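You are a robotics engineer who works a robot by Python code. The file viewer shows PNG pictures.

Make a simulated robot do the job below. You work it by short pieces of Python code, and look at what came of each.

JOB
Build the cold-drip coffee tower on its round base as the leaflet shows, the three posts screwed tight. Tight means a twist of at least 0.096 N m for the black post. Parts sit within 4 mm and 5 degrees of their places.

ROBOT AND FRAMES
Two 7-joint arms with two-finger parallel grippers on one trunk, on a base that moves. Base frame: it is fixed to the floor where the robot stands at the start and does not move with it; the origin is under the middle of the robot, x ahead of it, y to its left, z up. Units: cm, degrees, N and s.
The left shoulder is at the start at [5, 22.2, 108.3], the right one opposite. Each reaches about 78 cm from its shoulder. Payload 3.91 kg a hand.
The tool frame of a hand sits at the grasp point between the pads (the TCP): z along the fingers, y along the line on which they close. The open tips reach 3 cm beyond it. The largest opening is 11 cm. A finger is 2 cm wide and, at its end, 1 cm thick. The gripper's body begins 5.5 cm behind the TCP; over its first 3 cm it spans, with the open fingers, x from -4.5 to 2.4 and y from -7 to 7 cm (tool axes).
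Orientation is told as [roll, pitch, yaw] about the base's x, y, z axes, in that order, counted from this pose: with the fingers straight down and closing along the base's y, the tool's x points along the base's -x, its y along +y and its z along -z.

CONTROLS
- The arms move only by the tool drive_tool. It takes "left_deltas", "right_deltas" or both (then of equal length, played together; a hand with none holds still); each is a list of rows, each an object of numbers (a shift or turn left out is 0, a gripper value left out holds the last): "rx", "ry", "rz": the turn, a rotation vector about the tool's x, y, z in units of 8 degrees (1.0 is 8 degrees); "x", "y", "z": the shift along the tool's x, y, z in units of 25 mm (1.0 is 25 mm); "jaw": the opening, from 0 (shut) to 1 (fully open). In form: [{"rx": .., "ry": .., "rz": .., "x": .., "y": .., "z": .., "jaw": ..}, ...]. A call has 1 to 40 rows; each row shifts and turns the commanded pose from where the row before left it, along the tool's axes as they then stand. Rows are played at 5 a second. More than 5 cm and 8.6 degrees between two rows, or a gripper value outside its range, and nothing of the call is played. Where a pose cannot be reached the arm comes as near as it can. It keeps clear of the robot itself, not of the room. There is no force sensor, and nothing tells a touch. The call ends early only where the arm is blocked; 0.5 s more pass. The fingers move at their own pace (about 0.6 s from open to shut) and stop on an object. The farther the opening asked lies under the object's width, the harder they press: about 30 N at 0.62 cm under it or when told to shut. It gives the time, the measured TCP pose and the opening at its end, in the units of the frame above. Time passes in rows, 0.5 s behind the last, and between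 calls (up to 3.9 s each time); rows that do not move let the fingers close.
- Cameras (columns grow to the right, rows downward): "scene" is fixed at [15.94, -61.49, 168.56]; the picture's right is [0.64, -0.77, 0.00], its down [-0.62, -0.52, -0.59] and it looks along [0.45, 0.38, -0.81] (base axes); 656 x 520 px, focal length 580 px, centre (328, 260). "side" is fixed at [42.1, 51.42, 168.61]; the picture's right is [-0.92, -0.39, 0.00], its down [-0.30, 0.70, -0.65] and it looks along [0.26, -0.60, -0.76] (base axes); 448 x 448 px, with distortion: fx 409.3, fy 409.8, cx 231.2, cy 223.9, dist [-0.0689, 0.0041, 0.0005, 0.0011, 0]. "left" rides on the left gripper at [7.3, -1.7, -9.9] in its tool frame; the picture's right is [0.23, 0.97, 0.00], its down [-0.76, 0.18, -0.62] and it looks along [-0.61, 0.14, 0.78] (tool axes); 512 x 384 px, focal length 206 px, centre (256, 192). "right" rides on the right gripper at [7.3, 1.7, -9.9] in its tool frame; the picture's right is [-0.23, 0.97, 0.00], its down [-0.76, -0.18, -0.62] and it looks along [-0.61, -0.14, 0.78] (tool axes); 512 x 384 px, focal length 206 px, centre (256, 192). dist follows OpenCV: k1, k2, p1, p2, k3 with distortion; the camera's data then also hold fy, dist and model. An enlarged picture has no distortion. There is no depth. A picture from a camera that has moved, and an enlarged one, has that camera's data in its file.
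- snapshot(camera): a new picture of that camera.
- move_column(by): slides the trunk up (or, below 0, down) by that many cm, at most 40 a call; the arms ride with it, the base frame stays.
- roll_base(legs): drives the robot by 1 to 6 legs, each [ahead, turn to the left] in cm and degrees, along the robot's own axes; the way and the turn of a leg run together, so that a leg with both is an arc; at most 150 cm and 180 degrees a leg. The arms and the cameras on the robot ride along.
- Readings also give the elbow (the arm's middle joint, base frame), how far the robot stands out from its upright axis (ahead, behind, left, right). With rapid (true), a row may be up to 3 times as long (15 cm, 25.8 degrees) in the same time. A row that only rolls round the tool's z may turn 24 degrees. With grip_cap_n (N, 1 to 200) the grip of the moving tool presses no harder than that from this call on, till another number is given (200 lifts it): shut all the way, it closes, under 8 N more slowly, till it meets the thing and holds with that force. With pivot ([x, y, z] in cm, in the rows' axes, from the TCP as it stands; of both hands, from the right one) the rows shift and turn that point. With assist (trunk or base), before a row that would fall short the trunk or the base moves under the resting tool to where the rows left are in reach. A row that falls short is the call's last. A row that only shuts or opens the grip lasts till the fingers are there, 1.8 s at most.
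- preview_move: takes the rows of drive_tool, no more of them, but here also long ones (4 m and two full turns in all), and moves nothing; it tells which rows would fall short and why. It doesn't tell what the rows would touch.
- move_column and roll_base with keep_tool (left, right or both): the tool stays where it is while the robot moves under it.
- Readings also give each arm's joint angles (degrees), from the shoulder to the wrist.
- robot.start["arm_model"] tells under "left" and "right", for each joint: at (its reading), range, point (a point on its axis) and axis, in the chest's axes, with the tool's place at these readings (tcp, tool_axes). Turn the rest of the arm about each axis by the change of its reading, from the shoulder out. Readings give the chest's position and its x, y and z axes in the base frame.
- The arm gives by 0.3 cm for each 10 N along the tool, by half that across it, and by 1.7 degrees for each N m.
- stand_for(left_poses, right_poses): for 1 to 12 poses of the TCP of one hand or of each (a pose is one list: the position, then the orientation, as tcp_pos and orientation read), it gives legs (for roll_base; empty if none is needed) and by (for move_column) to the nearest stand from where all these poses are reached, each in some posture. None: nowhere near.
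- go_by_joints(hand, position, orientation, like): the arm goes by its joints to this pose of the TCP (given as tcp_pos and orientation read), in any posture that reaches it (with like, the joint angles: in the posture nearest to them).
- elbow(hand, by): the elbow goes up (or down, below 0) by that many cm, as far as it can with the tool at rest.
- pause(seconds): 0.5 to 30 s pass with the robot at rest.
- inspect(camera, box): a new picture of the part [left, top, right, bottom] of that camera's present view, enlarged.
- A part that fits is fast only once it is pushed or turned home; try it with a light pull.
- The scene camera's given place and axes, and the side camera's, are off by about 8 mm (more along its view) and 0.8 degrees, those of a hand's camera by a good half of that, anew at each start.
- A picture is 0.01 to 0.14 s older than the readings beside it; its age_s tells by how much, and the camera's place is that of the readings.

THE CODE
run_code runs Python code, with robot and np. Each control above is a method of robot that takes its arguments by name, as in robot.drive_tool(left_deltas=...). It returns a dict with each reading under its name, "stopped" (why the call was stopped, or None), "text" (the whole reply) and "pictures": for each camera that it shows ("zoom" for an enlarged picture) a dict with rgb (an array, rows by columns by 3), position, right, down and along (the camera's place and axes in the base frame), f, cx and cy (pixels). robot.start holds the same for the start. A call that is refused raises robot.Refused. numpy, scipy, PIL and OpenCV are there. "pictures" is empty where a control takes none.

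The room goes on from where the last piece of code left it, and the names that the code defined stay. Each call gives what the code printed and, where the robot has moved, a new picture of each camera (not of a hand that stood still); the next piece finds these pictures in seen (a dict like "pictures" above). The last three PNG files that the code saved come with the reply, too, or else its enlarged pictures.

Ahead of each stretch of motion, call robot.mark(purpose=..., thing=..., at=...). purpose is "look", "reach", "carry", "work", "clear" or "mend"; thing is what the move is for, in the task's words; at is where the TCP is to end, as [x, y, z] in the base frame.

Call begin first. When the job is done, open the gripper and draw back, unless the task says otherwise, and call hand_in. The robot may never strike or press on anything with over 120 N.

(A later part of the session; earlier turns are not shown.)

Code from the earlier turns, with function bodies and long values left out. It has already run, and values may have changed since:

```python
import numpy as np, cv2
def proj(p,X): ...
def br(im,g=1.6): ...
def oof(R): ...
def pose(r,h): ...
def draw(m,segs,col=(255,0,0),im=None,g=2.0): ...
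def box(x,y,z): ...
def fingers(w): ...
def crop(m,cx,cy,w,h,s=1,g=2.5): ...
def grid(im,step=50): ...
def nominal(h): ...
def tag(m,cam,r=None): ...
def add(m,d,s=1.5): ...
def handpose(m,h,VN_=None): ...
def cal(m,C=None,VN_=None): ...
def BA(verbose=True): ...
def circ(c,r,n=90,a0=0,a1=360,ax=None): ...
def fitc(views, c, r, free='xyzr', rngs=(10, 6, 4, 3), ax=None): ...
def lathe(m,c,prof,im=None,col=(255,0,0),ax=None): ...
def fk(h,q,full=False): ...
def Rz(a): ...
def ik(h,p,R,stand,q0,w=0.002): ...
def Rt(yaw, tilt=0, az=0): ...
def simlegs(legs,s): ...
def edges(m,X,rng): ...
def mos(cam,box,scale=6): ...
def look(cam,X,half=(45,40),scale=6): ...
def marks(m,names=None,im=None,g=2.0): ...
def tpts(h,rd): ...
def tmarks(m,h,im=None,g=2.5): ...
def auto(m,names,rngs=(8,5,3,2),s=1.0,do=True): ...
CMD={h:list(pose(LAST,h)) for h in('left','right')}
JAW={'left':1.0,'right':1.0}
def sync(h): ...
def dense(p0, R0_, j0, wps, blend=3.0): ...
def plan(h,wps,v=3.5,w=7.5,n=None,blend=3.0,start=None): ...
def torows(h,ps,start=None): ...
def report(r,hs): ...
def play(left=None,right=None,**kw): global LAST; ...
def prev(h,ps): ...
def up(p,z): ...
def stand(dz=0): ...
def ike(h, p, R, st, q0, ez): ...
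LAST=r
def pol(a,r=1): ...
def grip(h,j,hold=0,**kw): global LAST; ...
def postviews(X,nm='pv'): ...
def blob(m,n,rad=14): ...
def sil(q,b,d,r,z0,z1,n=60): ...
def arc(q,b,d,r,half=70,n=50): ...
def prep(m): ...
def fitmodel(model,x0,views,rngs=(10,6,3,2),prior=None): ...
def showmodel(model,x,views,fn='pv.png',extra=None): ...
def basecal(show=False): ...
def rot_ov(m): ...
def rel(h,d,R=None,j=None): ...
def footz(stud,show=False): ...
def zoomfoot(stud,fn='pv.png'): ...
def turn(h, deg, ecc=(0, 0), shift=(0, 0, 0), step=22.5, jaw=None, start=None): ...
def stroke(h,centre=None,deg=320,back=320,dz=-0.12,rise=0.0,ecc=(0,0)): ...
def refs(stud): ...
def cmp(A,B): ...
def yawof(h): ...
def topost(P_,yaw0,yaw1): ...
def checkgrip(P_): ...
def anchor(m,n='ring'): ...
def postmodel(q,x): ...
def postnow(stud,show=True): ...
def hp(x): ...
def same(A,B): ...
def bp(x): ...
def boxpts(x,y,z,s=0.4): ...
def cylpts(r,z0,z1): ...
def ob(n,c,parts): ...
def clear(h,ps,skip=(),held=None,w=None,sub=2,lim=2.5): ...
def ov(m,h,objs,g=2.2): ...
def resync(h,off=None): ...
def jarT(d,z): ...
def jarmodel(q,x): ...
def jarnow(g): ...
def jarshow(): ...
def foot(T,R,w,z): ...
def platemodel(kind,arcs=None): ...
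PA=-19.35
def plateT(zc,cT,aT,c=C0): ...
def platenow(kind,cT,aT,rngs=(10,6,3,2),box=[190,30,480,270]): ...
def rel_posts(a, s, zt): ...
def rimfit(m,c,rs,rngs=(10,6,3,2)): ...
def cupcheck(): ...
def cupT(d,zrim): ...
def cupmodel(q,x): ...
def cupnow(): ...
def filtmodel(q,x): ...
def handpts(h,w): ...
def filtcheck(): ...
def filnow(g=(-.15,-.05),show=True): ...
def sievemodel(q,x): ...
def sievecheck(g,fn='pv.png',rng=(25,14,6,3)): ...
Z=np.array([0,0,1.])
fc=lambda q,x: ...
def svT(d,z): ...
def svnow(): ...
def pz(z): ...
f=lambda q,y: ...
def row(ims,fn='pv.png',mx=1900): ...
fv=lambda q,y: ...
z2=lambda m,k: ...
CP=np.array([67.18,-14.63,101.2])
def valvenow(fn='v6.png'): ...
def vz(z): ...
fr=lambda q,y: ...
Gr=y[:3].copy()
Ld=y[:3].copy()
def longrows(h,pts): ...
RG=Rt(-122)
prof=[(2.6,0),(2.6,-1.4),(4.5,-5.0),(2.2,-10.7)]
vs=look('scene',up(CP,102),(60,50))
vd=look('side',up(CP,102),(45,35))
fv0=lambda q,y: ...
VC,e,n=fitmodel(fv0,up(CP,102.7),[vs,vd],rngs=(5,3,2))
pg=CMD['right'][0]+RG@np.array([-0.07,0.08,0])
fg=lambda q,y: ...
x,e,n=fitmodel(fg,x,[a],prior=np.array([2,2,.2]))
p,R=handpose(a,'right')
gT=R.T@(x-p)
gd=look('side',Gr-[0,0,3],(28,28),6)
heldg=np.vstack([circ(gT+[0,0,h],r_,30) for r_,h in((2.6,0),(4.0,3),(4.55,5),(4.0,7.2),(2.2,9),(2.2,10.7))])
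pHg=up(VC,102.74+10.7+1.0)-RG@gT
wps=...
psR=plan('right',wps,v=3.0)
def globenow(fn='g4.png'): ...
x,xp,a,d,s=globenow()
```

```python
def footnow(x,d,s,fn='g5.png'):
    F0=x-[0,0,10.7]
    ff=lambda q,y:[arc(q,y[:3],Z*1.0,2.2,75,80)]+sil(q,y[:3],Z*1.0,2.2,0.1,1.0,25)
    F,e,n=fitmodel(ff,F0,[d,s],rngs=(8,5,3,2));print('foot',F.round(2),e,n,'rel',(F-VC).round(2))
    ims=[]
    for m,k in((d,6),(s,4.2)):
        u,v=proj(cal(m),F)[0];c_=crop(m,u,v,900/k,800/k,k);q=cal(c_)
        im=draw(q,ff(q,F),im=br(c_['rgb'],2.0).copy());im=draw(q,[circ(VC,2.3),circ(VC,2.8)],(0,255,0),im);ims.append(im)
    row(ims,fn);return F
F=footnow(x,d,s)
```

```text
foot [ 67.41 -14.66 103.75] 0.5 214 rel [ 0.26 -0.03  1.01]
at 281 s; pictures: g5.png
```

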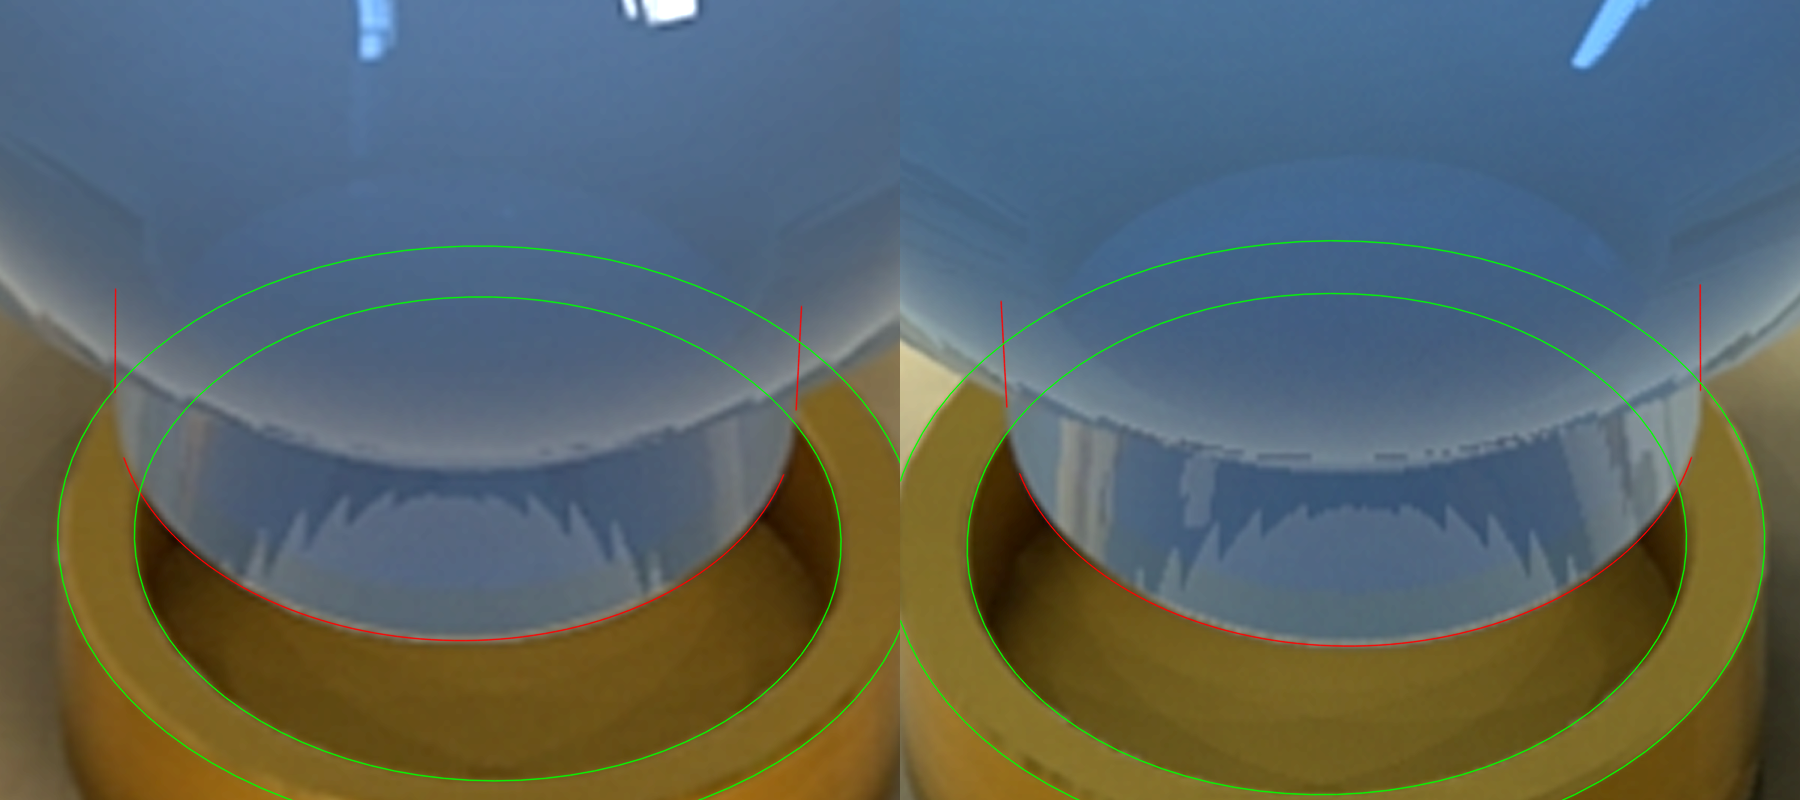

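```python
pc=CMD['right'][0]+np.array([-0.26,0.03,0])
robot.mark(purpose='carry',thing='blue glass globe',at=[float(v) for v in pc-[0,0,2.2]])
play(right=[(pc-[0,0,0.3],RG,0.0),(pc-[0,0,0.6],RG,0.0),(pc-[0,0,0.72],RG,0.0)])
x,xp,a,d,s=globenow()
F=footnow(x,d,s)
```

```text
right t 282.0 pos [ 66.84 -14.65 115.45] ori [0.0, -0.1, -122.2] w 5.09 err [-0.07 -0.07 -0.13] [-0.08  0.05 -0.2 ] 
  q [114.6, 18.7, -88.5, 95.6, -65.7, 96.9, 17.8] elbow [57.87, -41.44, 130.37] chest z 118.27
hand: rim [ 66.82 -14.66 113.58] 0.47 tool [-0.02 -0.01  1.87]
hand: plate [ 66.93 -14.68] 0.83 rel [-0.11  0.02]
foot [ 66.92 -14.74 102.89] 0.81 203 rel [-0.23 -0.11  0.15]
at 282 s; pictures: scene, right, side, g4.png, g5.png
```

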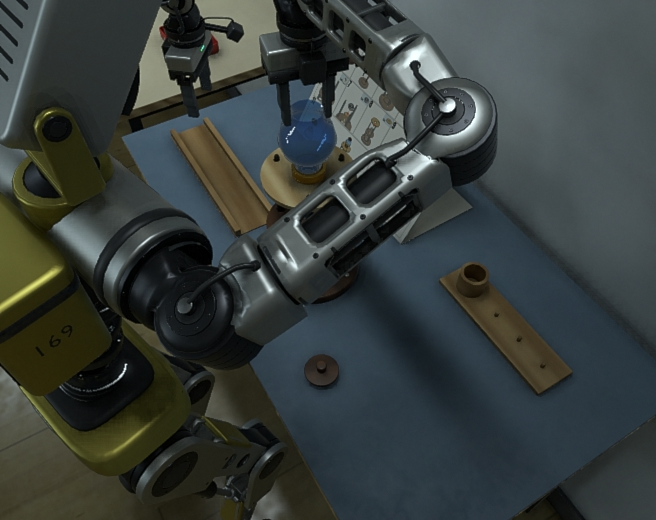

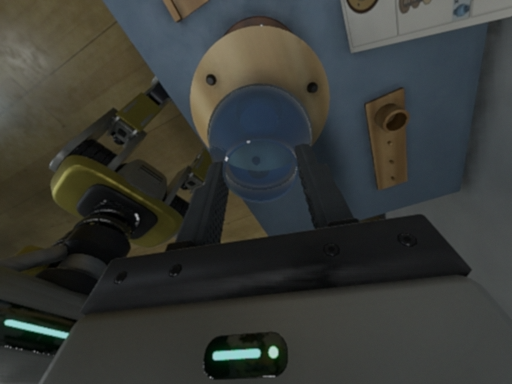

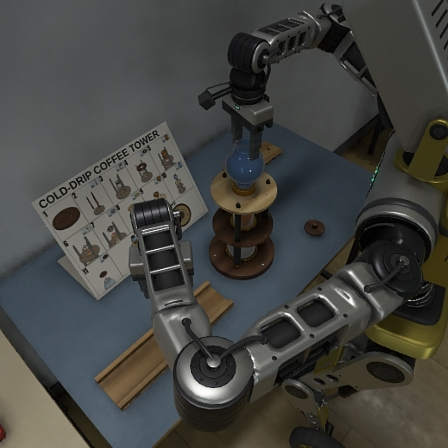

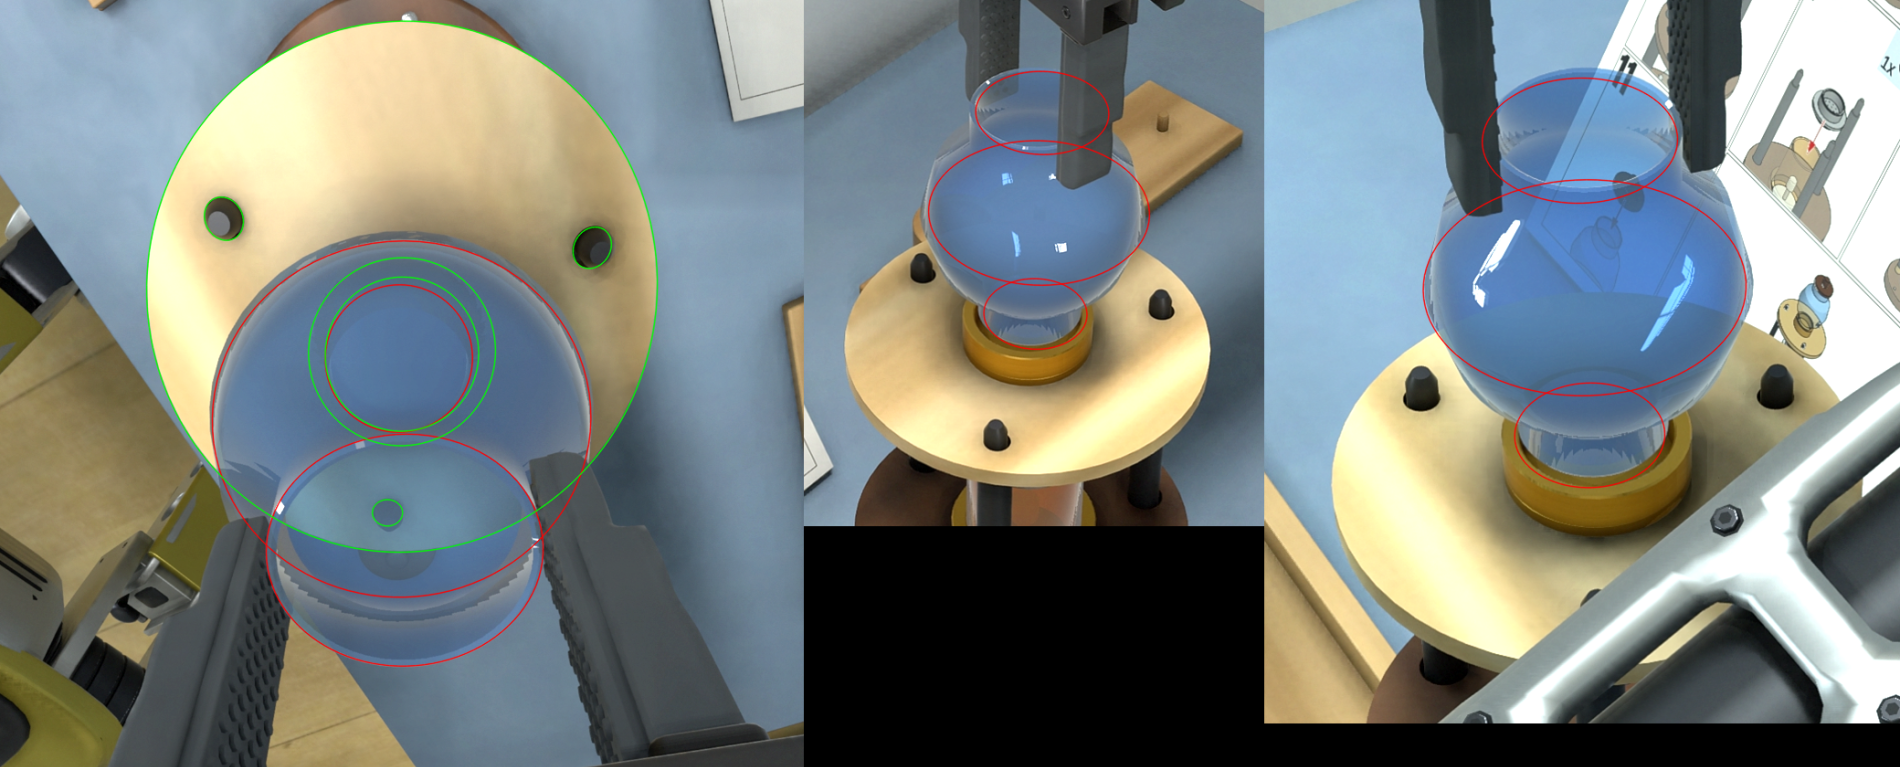

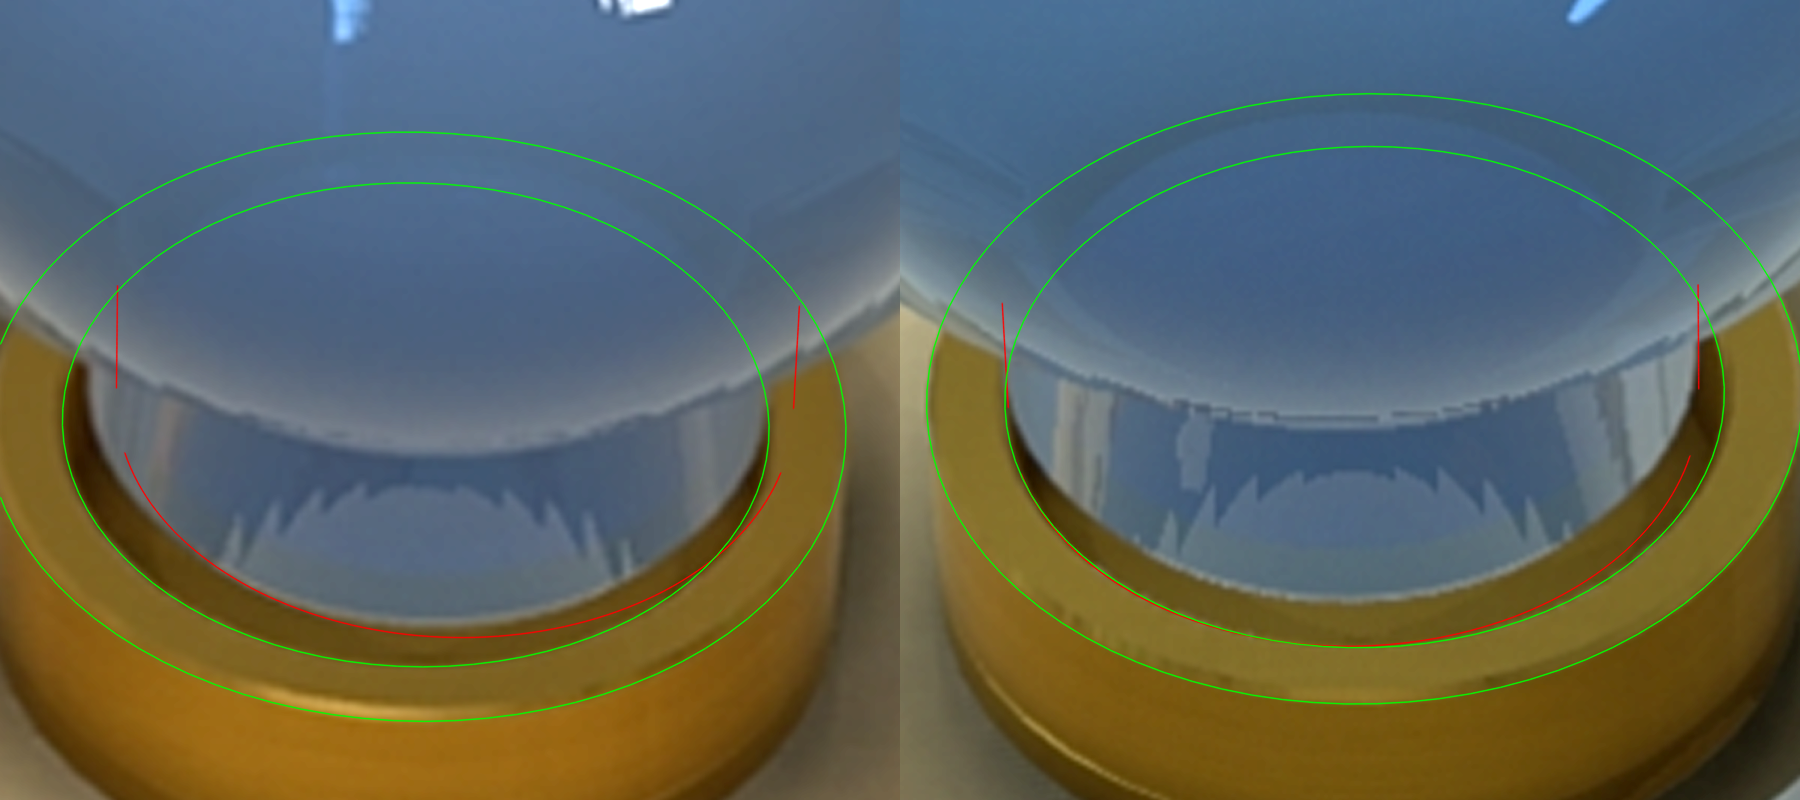

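```python
F=footnow(np.array([VC[0]-0.09,VC[1],VC[2]+0.3+10.7]),d,s)
```

```text
foot [ 67.06 -14.59 103.08] 0.49 221 rel [-0.09  0.04  0.35]
at 282 s; pictures: g5.png
```

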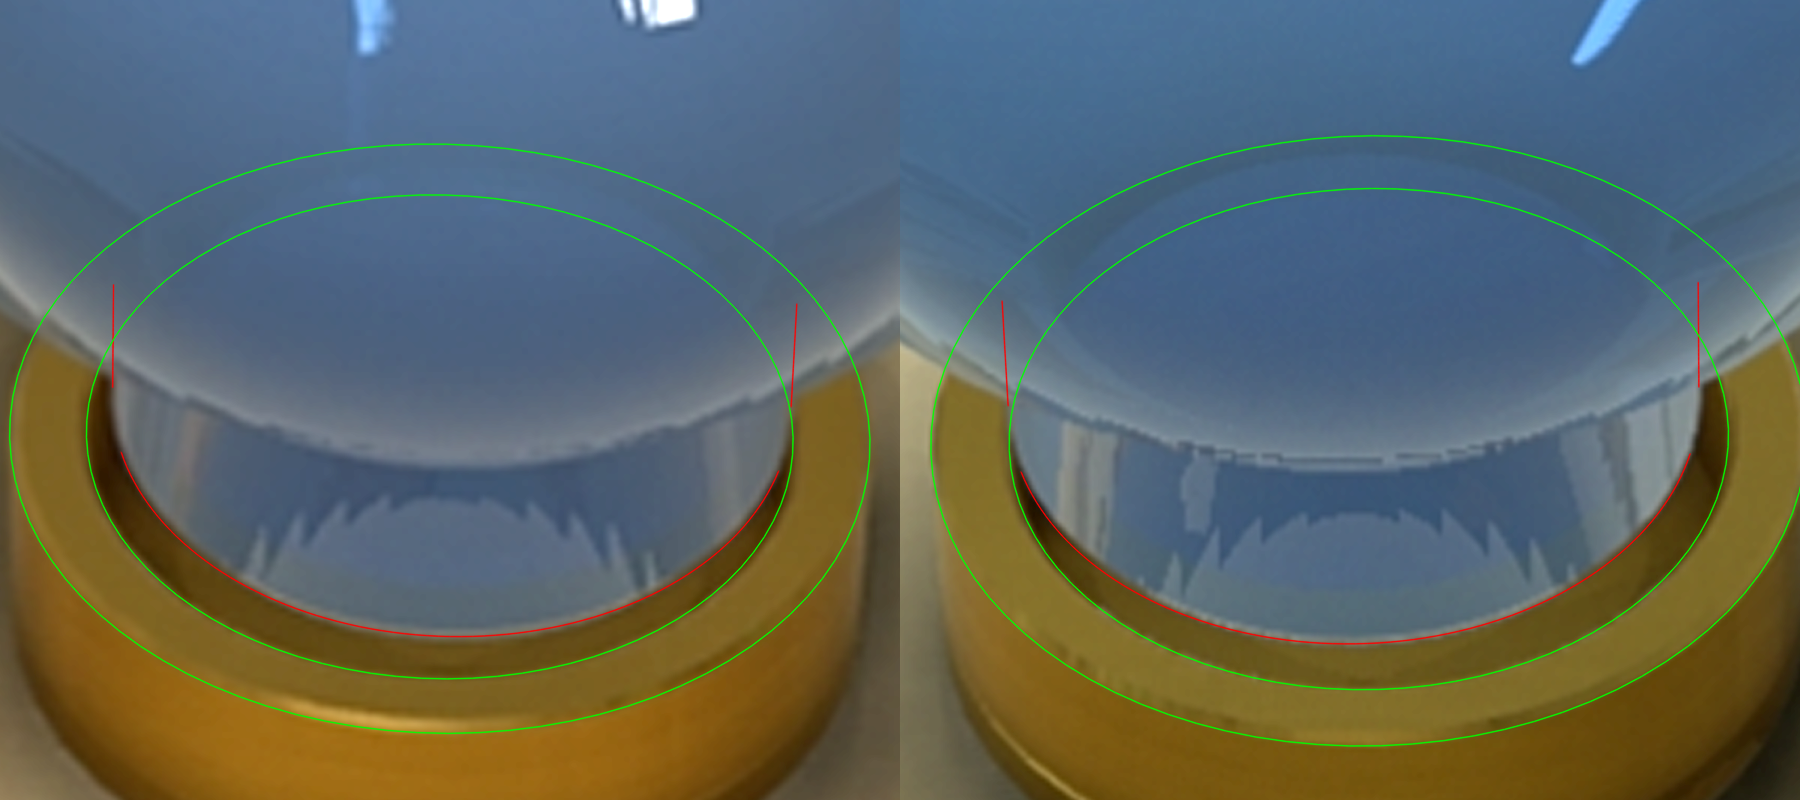

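```python
pc=CMD['right'][0]+np.array([0.085,-0.03,0])
play(right=[(pc-[0,0,z],RG,0.0) for z in (0.08,0.25,0.45,0.62,0.75)])
x,xp,a,d,s=globenow()
ims=[]
for m,k in((d,6),(s,4.2)):
    u,v=proj(cal(m),VC)[0];c_=crop(m,u,v,950/k,800/k,k);q=cal(c_)
    ims.append(draw(q,[circ(VC,2.3),circ(VC,2.8)],(0,255,0),br(c_['rgb'],2.0).copy()))
row(ims,'g5.png')
```

```text
right t 283.4 pos [ 67.2  -14.59 114.7 ] ori [0.1, -0.1, -122.2] w 5.09 err [ 0.21  0.02 -0.13] [-0.14 -0.03 -0.2 ] 
  q [113.8, 18.7, -89.0, 96.0, -66.6, 96.1, 17.8] elbow [58.32, -42.01, 129.63] chest z 118.27
hand: rim [ 67.18 -14.6  112.83] 0.53 tool [-0.02 -0.02  1.87]
hand: plate [ 67.14 -14.66] 0.46 rel [0.04 0.06]
at 283 s; pictures: scene, right, side, g4.png, g5.png
```

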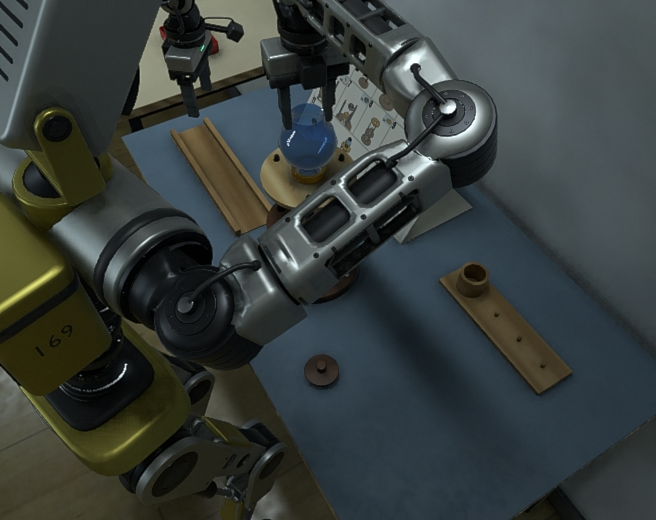

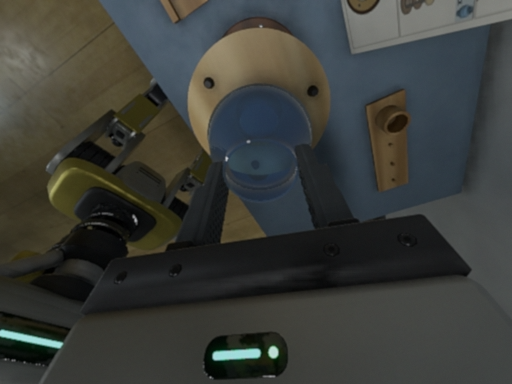

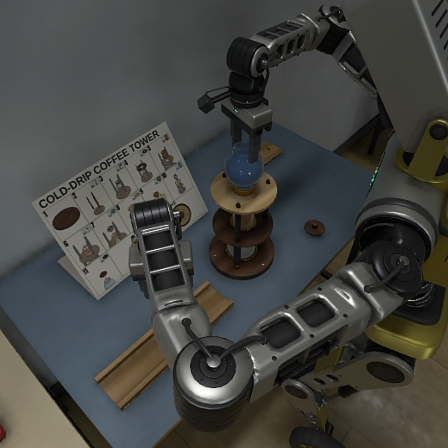

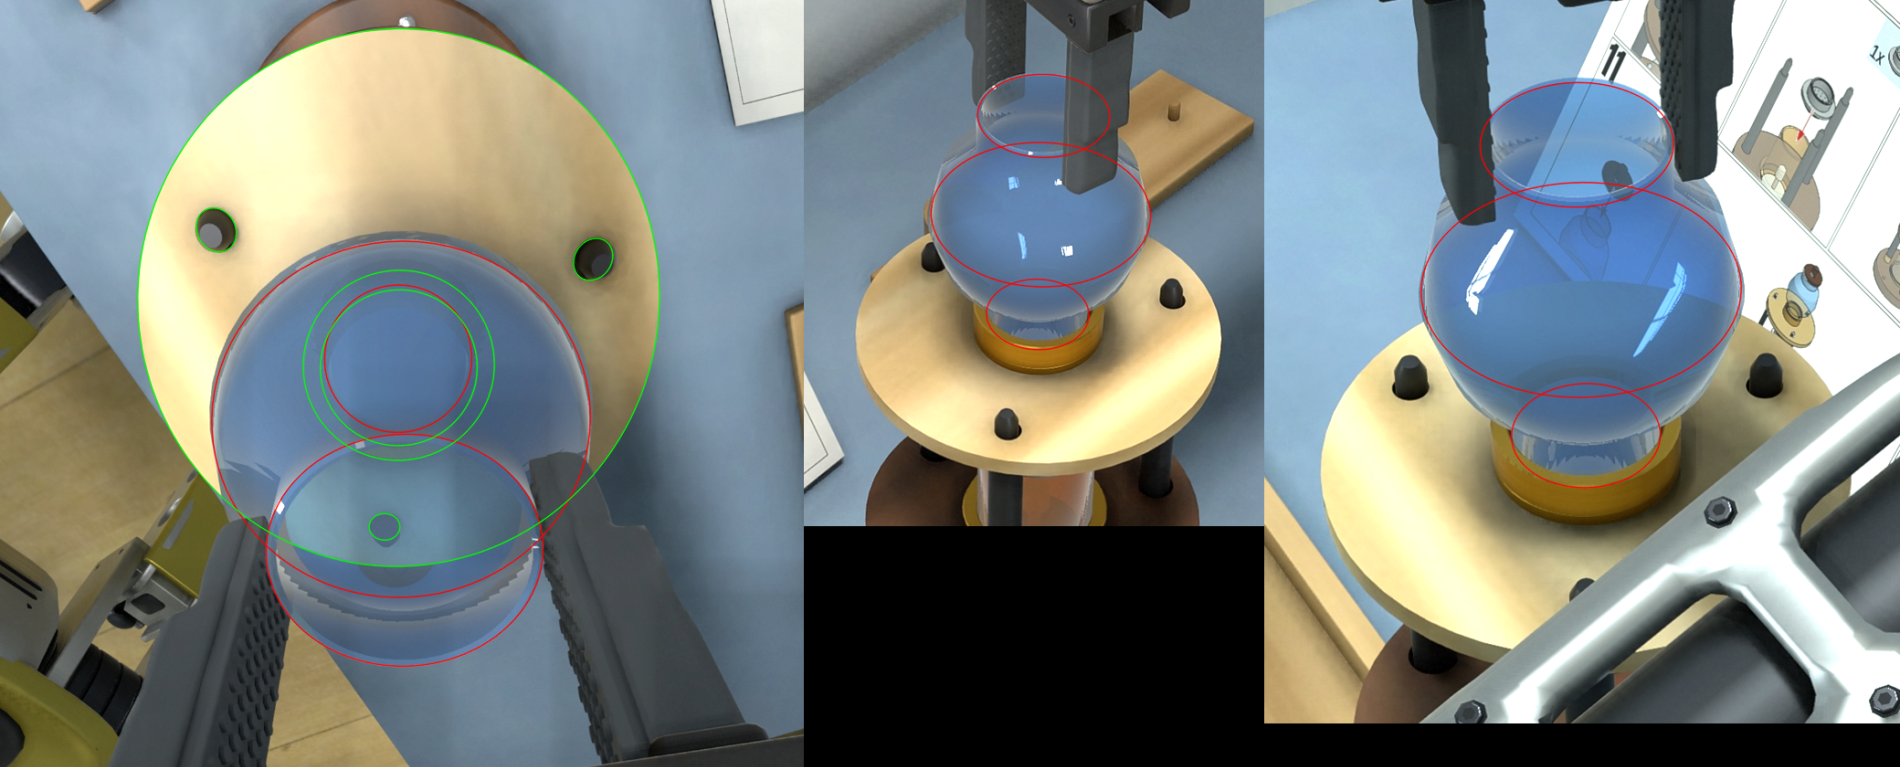

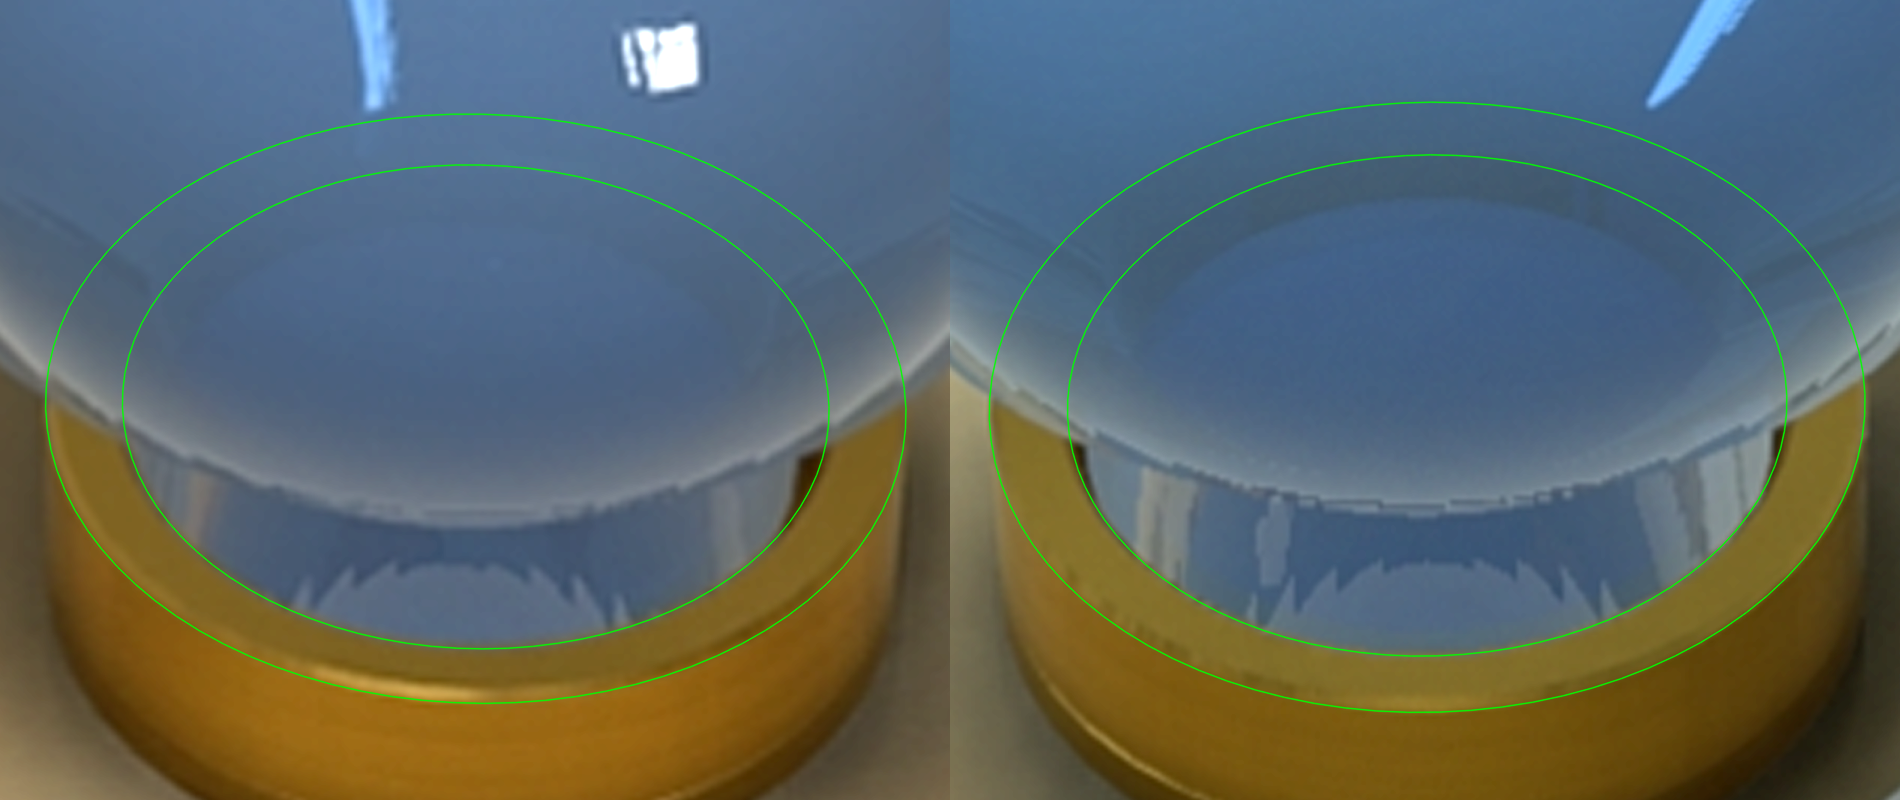

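```python
pc=CMD['right'][0]+np.array([-0.03,-0.02,0])
play(right=[(pc-[0,0,z],RG,0.0) for z in (0.25,0.55,0.8,0.95,1.02)])
x,xp,a,d,s=globenow()
y,e,n=fitmodel(lambda q,y:[circ(y,2.6,120)],x+[0,0,.15],[d,s],rngs=(6,3,2));print('rim by fixed cams',y.round(2),e)
```

```text
right t 284.5 pos [ 67.02 -14.88 114.08] ori [0.2, 0.1, -122.3] w 5.09 err [ 0.06 -0.25  0.27] [-0.02 -0.22 -0.3 ] 
  q [113.3, 19.2, -89.2, 97.1, -67.2, 95.4, 18.3] elbow [58.51, -42.22, 129.32] chest z 118.28
hand: rim [ 67.  -14.9 112.2] 0.43 tool [-0.03 -0.02  1.88]
hand: plate [ 67.05 -14.87] 1.18 rel [-0.05 -0.03]
rim by fixed cams [ 66.99 -14.84 112.43] 0.73
at 285 s; pictures: scene, right, side, g4.png
```

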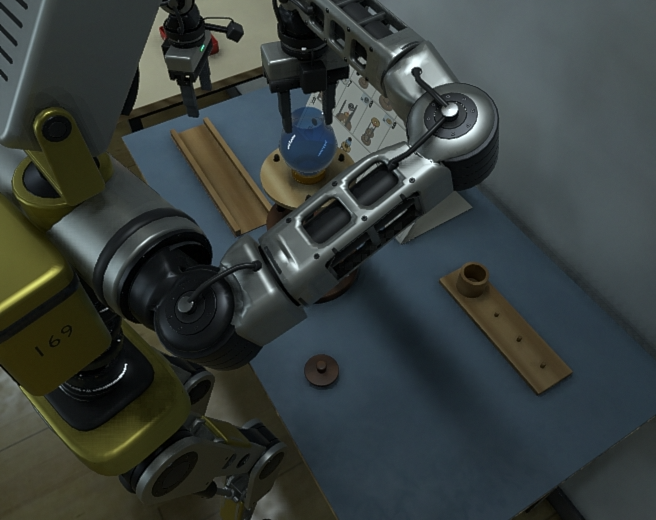

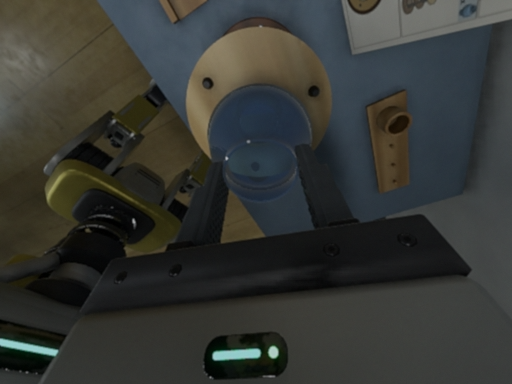

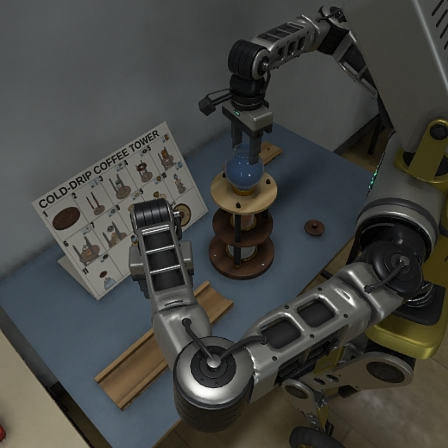

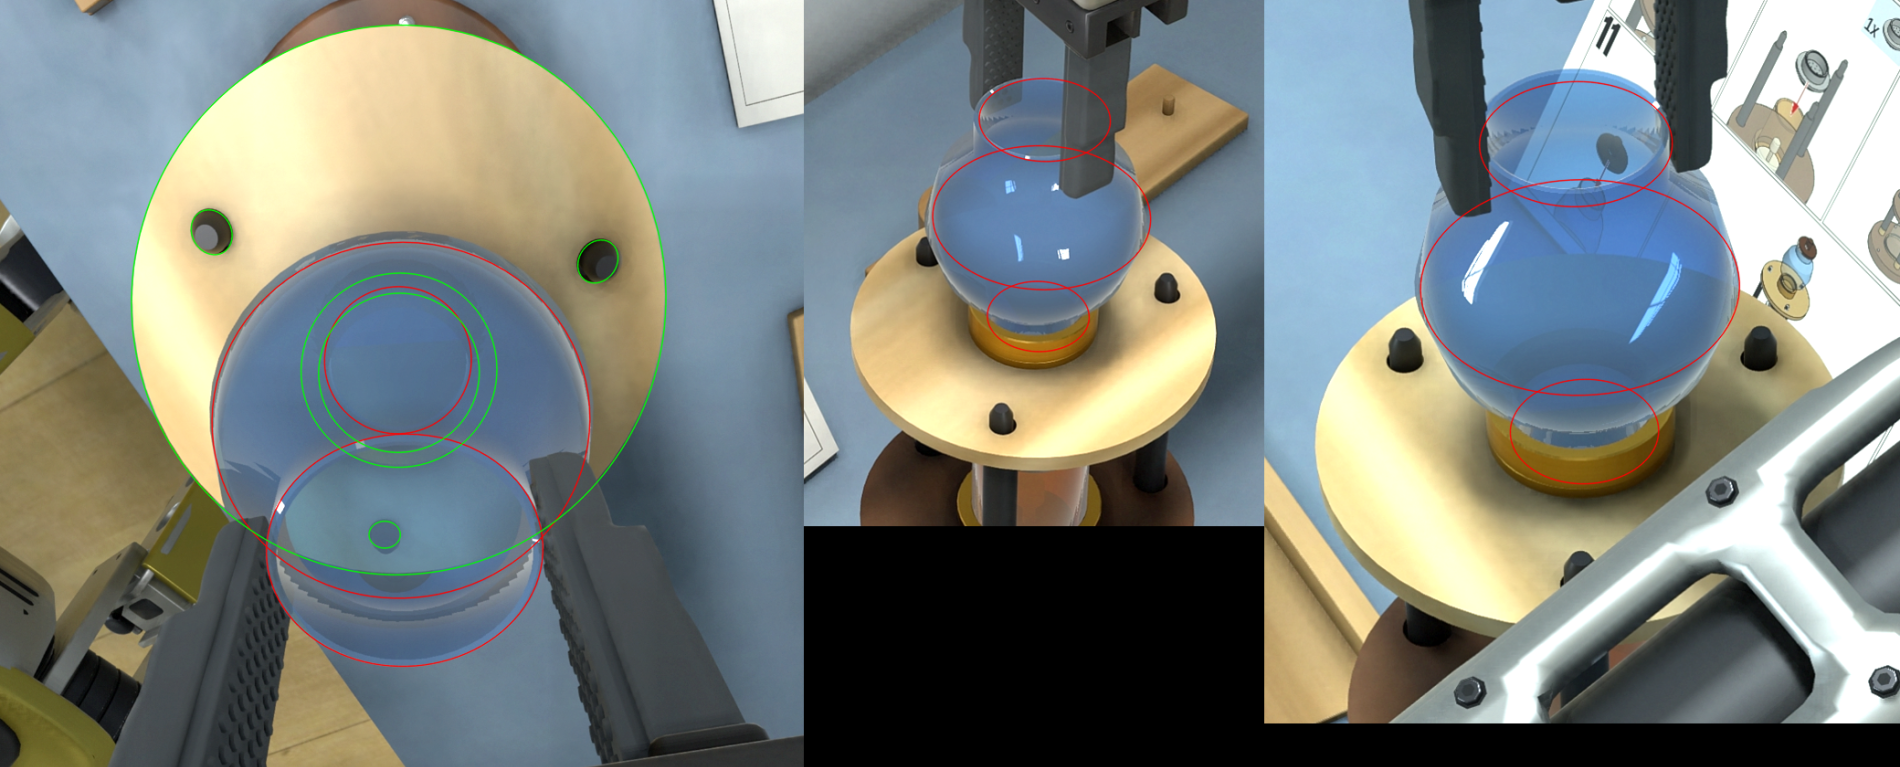

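```python
ob('globe',VC,[(2.3,101.5,103.5),(4.0,103.5,105.2),(4.55,105.2,108.8),(3.7,108.8,110.4),(2.62,110.4,112.3)])
pG=CMD['right'][0].copy();p1=pG+[0.05,0,0.25]
psR=[(p1,RG,0.0),(p1,RG,0.52),(p1,RG,0.62),(p1,RG,0.62)]
j0=JAW['right'];JAW['right']=0.62
pPre=up(Ld,83.8)
psR+=plan('right',[(up(p1,119.5),RG,0.62,2.0),(np.array([64.5,-30,118.]),RG,0.55,6),(np.array([58.5,-37.5,98.]),RG,0.40,8),(up(Ld,87.0),RG,0.36,2.5),(pPre,RG,0.36)],v=3.8,start=(p1,RG))
JAW['right']=j0
print(len(psR));clear('right',psR[6:],lim=5)
for p,R,j in psR: print(p.round(1),round(j,2),end=' | ')
prev('right',psR)
```

```text
22
clearances [(('globe', 'finger'), (1.19, 0)), (('lid', 'finger'), (2.36, 15)), (('light', 'cam'), (4.68, 12)), (('table', 'finger'), (4.85, 15))]
[ 67.  -14.6 114.1] 0.0 | [ 67.  -14.6 114.1] 0.52 | [ 67.  -14.6 114.1] 0.62 | [ 67.  -14.6 114.1] 0.62 | [ 67.  -14.6 115.7] 0.62 | [ 66.9 -15.  118.8] 0.62 | [ 66.4 -18.4 119.1] 0.6 | [ 65.8 -21.9 118.8] 0.59 | [ 65.2 -25.3 118.4] 0.57 | [ 64.5 -28.5 117.1] 0.55 | [ 63.6 -31.  114.7] 0.53 | [ 62.6 -32.4 111.6] 0.5 | [ 61.6 -33.6 108.4] 0.48 | [ 60.7 -34.8 105.2] 0.45 | [ 59.6 -35.8 102. ] 0.43 | [ 58.2 -36.1  98.7] 0.4 | [ 56.6 -35.6  95.6] 0.39 | [ 54.8 -34.5  92.8] 0.38 | [ 52.9 -33.   90.2] 0.37 | [ 51.1 -31.5  87.5] 0.36 | [ 50.6 -31.1  85.1] 0.36 | [ 50.6 -31.1  83.8] 0.36 | every row is in reach
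at 285 s; pictures: scene, side
```

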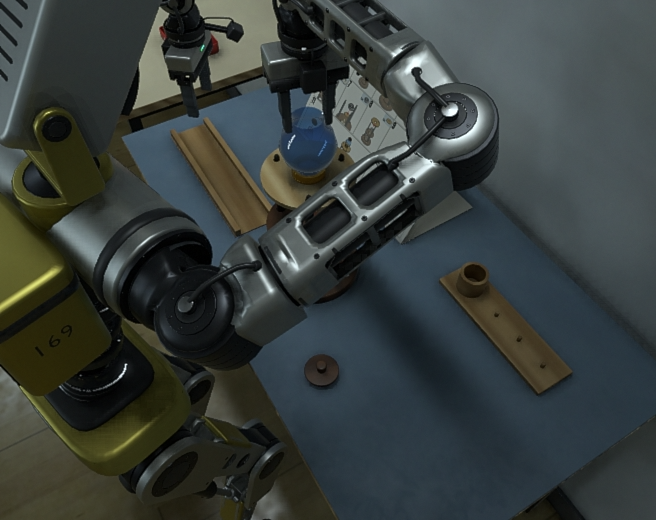

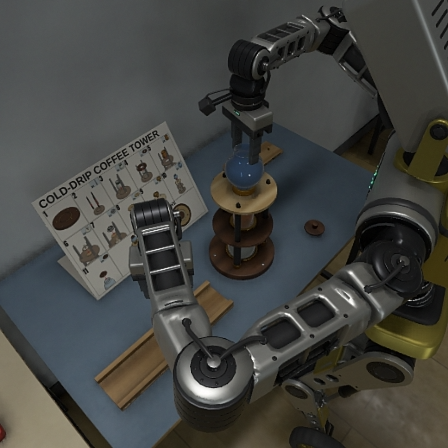

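```python
rows1=psR[:4]+[(up(p1,115.2),RG,0.62),(up(p1,117.2),RG,0.62),psR[5]]
robot.mark(purpose='clear',thing='blue glass globe',at=[float(v) for v in psR[5][0]])
play(right=rows1)
robot.mark(purpose='reach',thing='wooden lid',at=[float(v) for v in up(Ld,80.5)])
play(right=psR[6:])
a=look('right',Ld,(70,70),6);ld=look('side',Ld,(20,20),6)
fl=lambda q,y:[circ(y[:3],2.95,120)]
x,e,n=fitmodel(fl,Ld,[a],prior=np.array([2,2,.02]));p,R=handpose(a,'right');print(x.round(2),e,'tool',(R.T@(x-p)).round(2))
pl=[(2.95,0),(0.85,0),(0.85,1.7)]
row([lathe(a,x,pl,im=br(a['rgb'],2.4).copy()),lathe(z2(ld,3),Ld,pl,im=br(z2(ld,3)['rgb'],2.2).copy())],'l1.png')
gs=look('scene',up(VC,108),(50,60));gd=look('side',up(VC,108),(36,42))
GR,e,n=fitmodel(lambda q,y:[circ(y,2.6,120)],up(VC,112.3),[gd,gs],rngs=(7,4,3,2));print('rim by fixed cams',GR.round(2),e)
row([lathe(z2(m,k),GR,[(2.6,0),(2.42,0)],im=br(z2(m,k)['rgb'],2.2).copy()) for m,k in((gs,1.3),(gd,1.85))],'l2.png')
```

```text
right t 286.7 pos [ 66.99 -15.16 118.83] ori [0.1, 0.1, -122.3] w 6.8 err [ 0.04 -0.16  0.01] [ 0.03 -0.14 -0.3 ] 
  q [118.0, 18.7, -87.0, 92.2, -62.8, 100.2, 15.8] elbow [57.11, -42.03, 131.98] chest z 118.28
right t 290.5 pos [ 50.75 -31.13  83.65] ori [0.1, 0.0, -122.3] w 3.98 err [ 0.11 -0.01 -0.15] [-0.05 -0.08 -0.3 ] 
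  q [72.2, 58.7, -115.2, 139.1, -128.2, 72.6, 27.7] elbow [46.85, -58.15, 112.59] chest z 118.44
[ 50.71 -31.06  77.28] 0.31 tool [ 0.04 -0.08  6.37]
rim by fixed cams [ 67.18 -14.63 112.41] 0.26
at 291 s; pictures: scene, right, side, l1.png, l2.png
```

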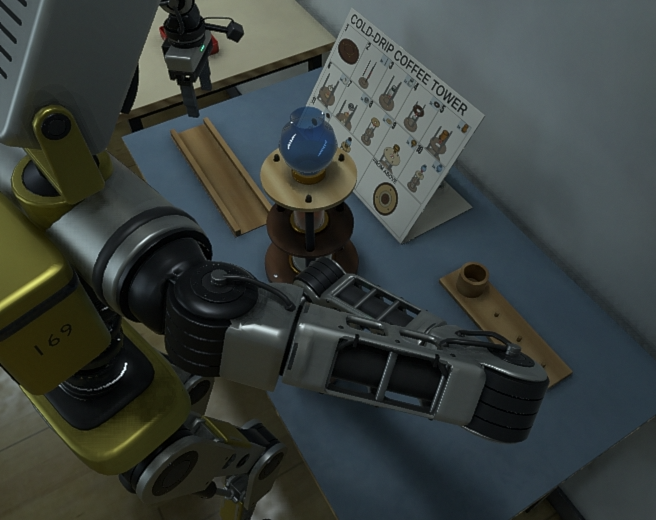

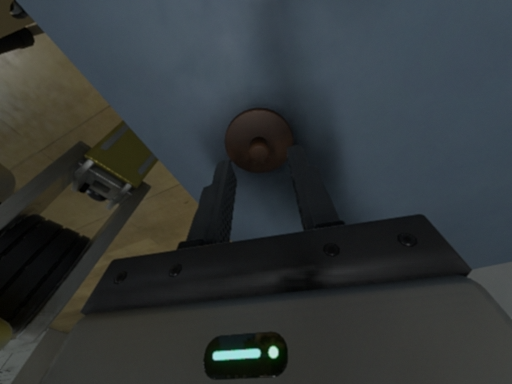

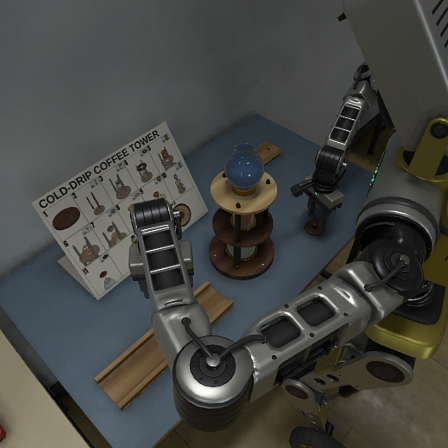

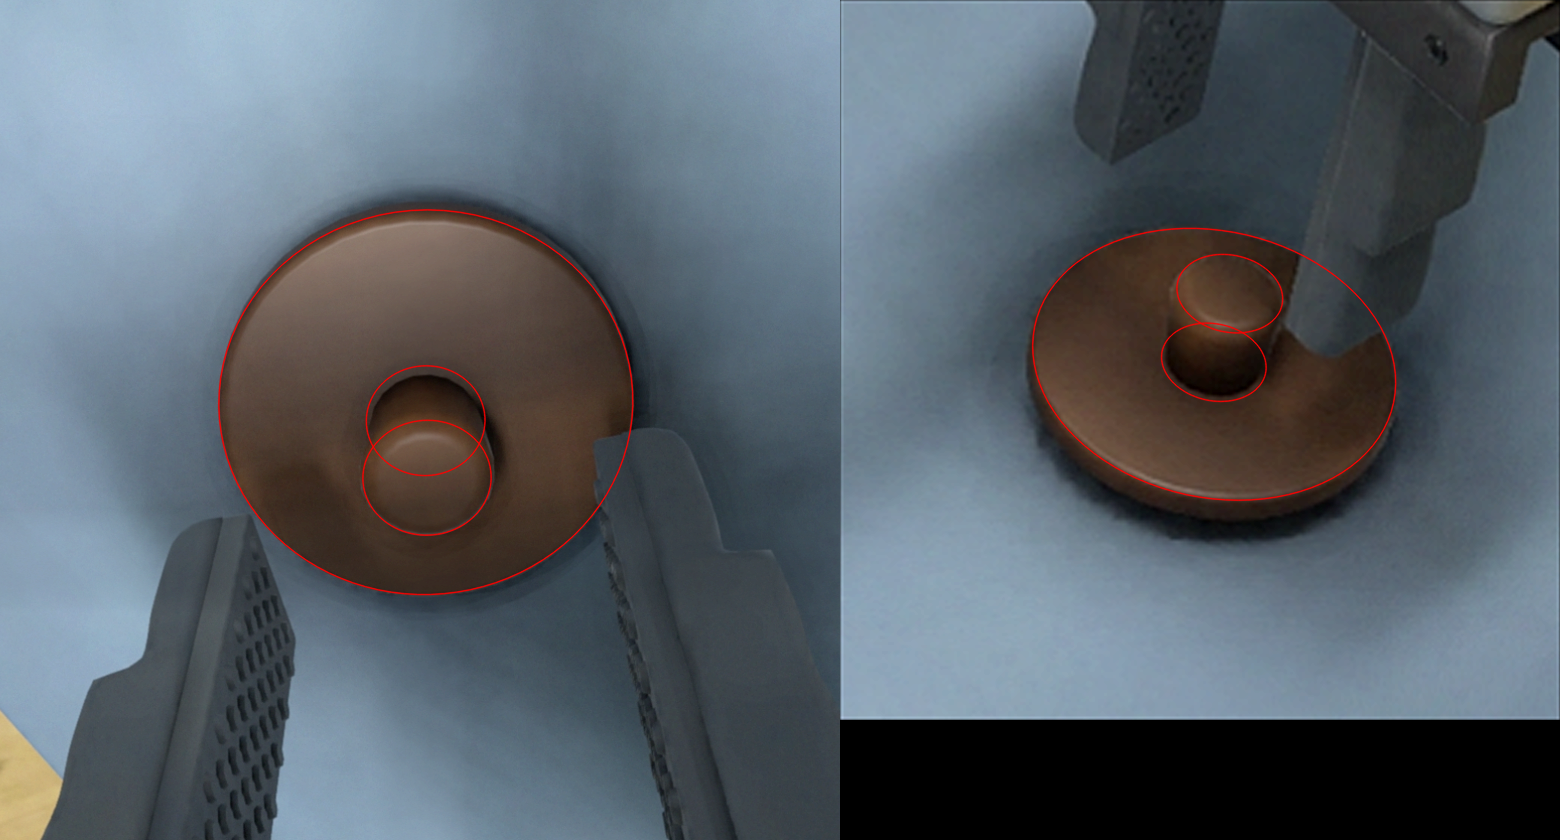

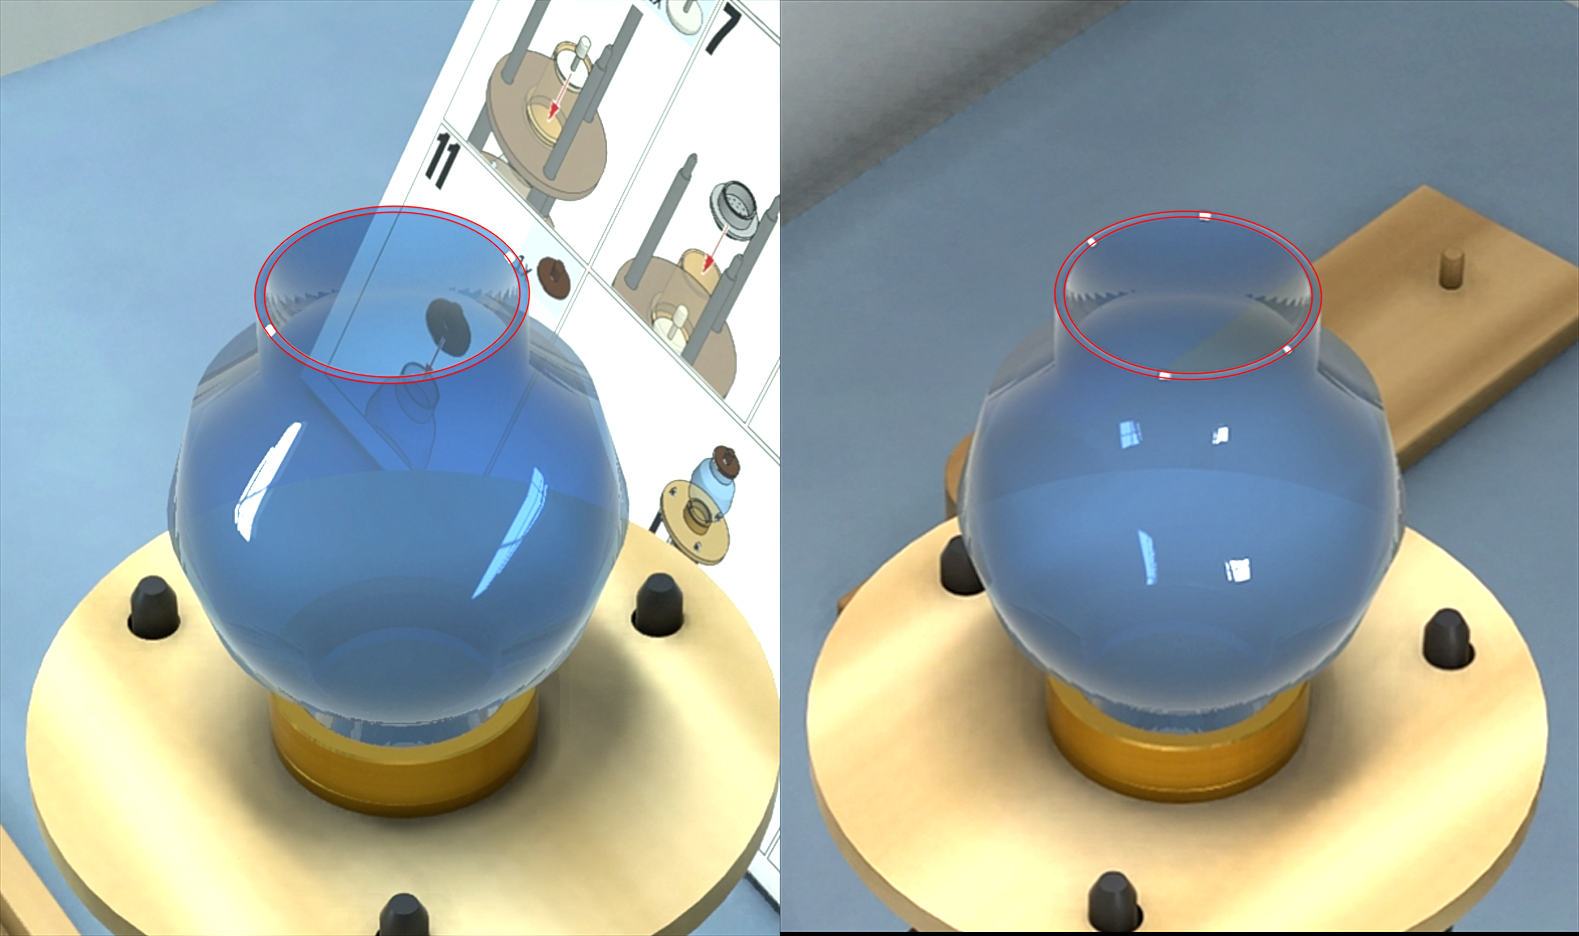

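```python
pg=CMD['right'][0]+RG@np.array([0.0,-0.06,0]);pg[2]=80.78
play(right=plan('right',[(pg,RG,0.30)],v=1.1))
a=look('right',Ld,(85,85),5);ld=look('side',Ld,(20,20),6)
fl=lambda q,y:[circ(y[:3],2.98,120)]
x,e,n=fitmodel(fl,Ld,[a],prior=np.array([2,2,.02]));p,R=handpose(a,'right');print(x.round(2),e,'tool',(R.T@(x-p)).round(2))
row([draw(cal(a),[s_@R.T+p for s_ in fingers(LAST['right_width'])],(0,255,0),lathe(a,x,pl,im=br(a['rgb'],2.6).copy())),lathe(z2(ld,3),Ld,pl,im=br(z2(ld,3)['rgb'],2.4).copy())],'l1.png')
```

```text
right t 292.3 pos [ 50.59 -31.14  80.56] ori [0.2, 0.0, -122.2] w 3.28 err [ 0.01 -0.06 -0.22] [-0.11 -0.17 -0.2 ] 
  q [69.4, 56.3, -117.9, 134.7, -132.4, 69.2, 28.7] elbow [47.62, -57.91, 110.95] chest z 118.39
[ 50.72 -31.05  77.29] 0.68 tool [0.14 0.05 3.27]
at 292 s; pictures: scene, right, side, l1.png
```

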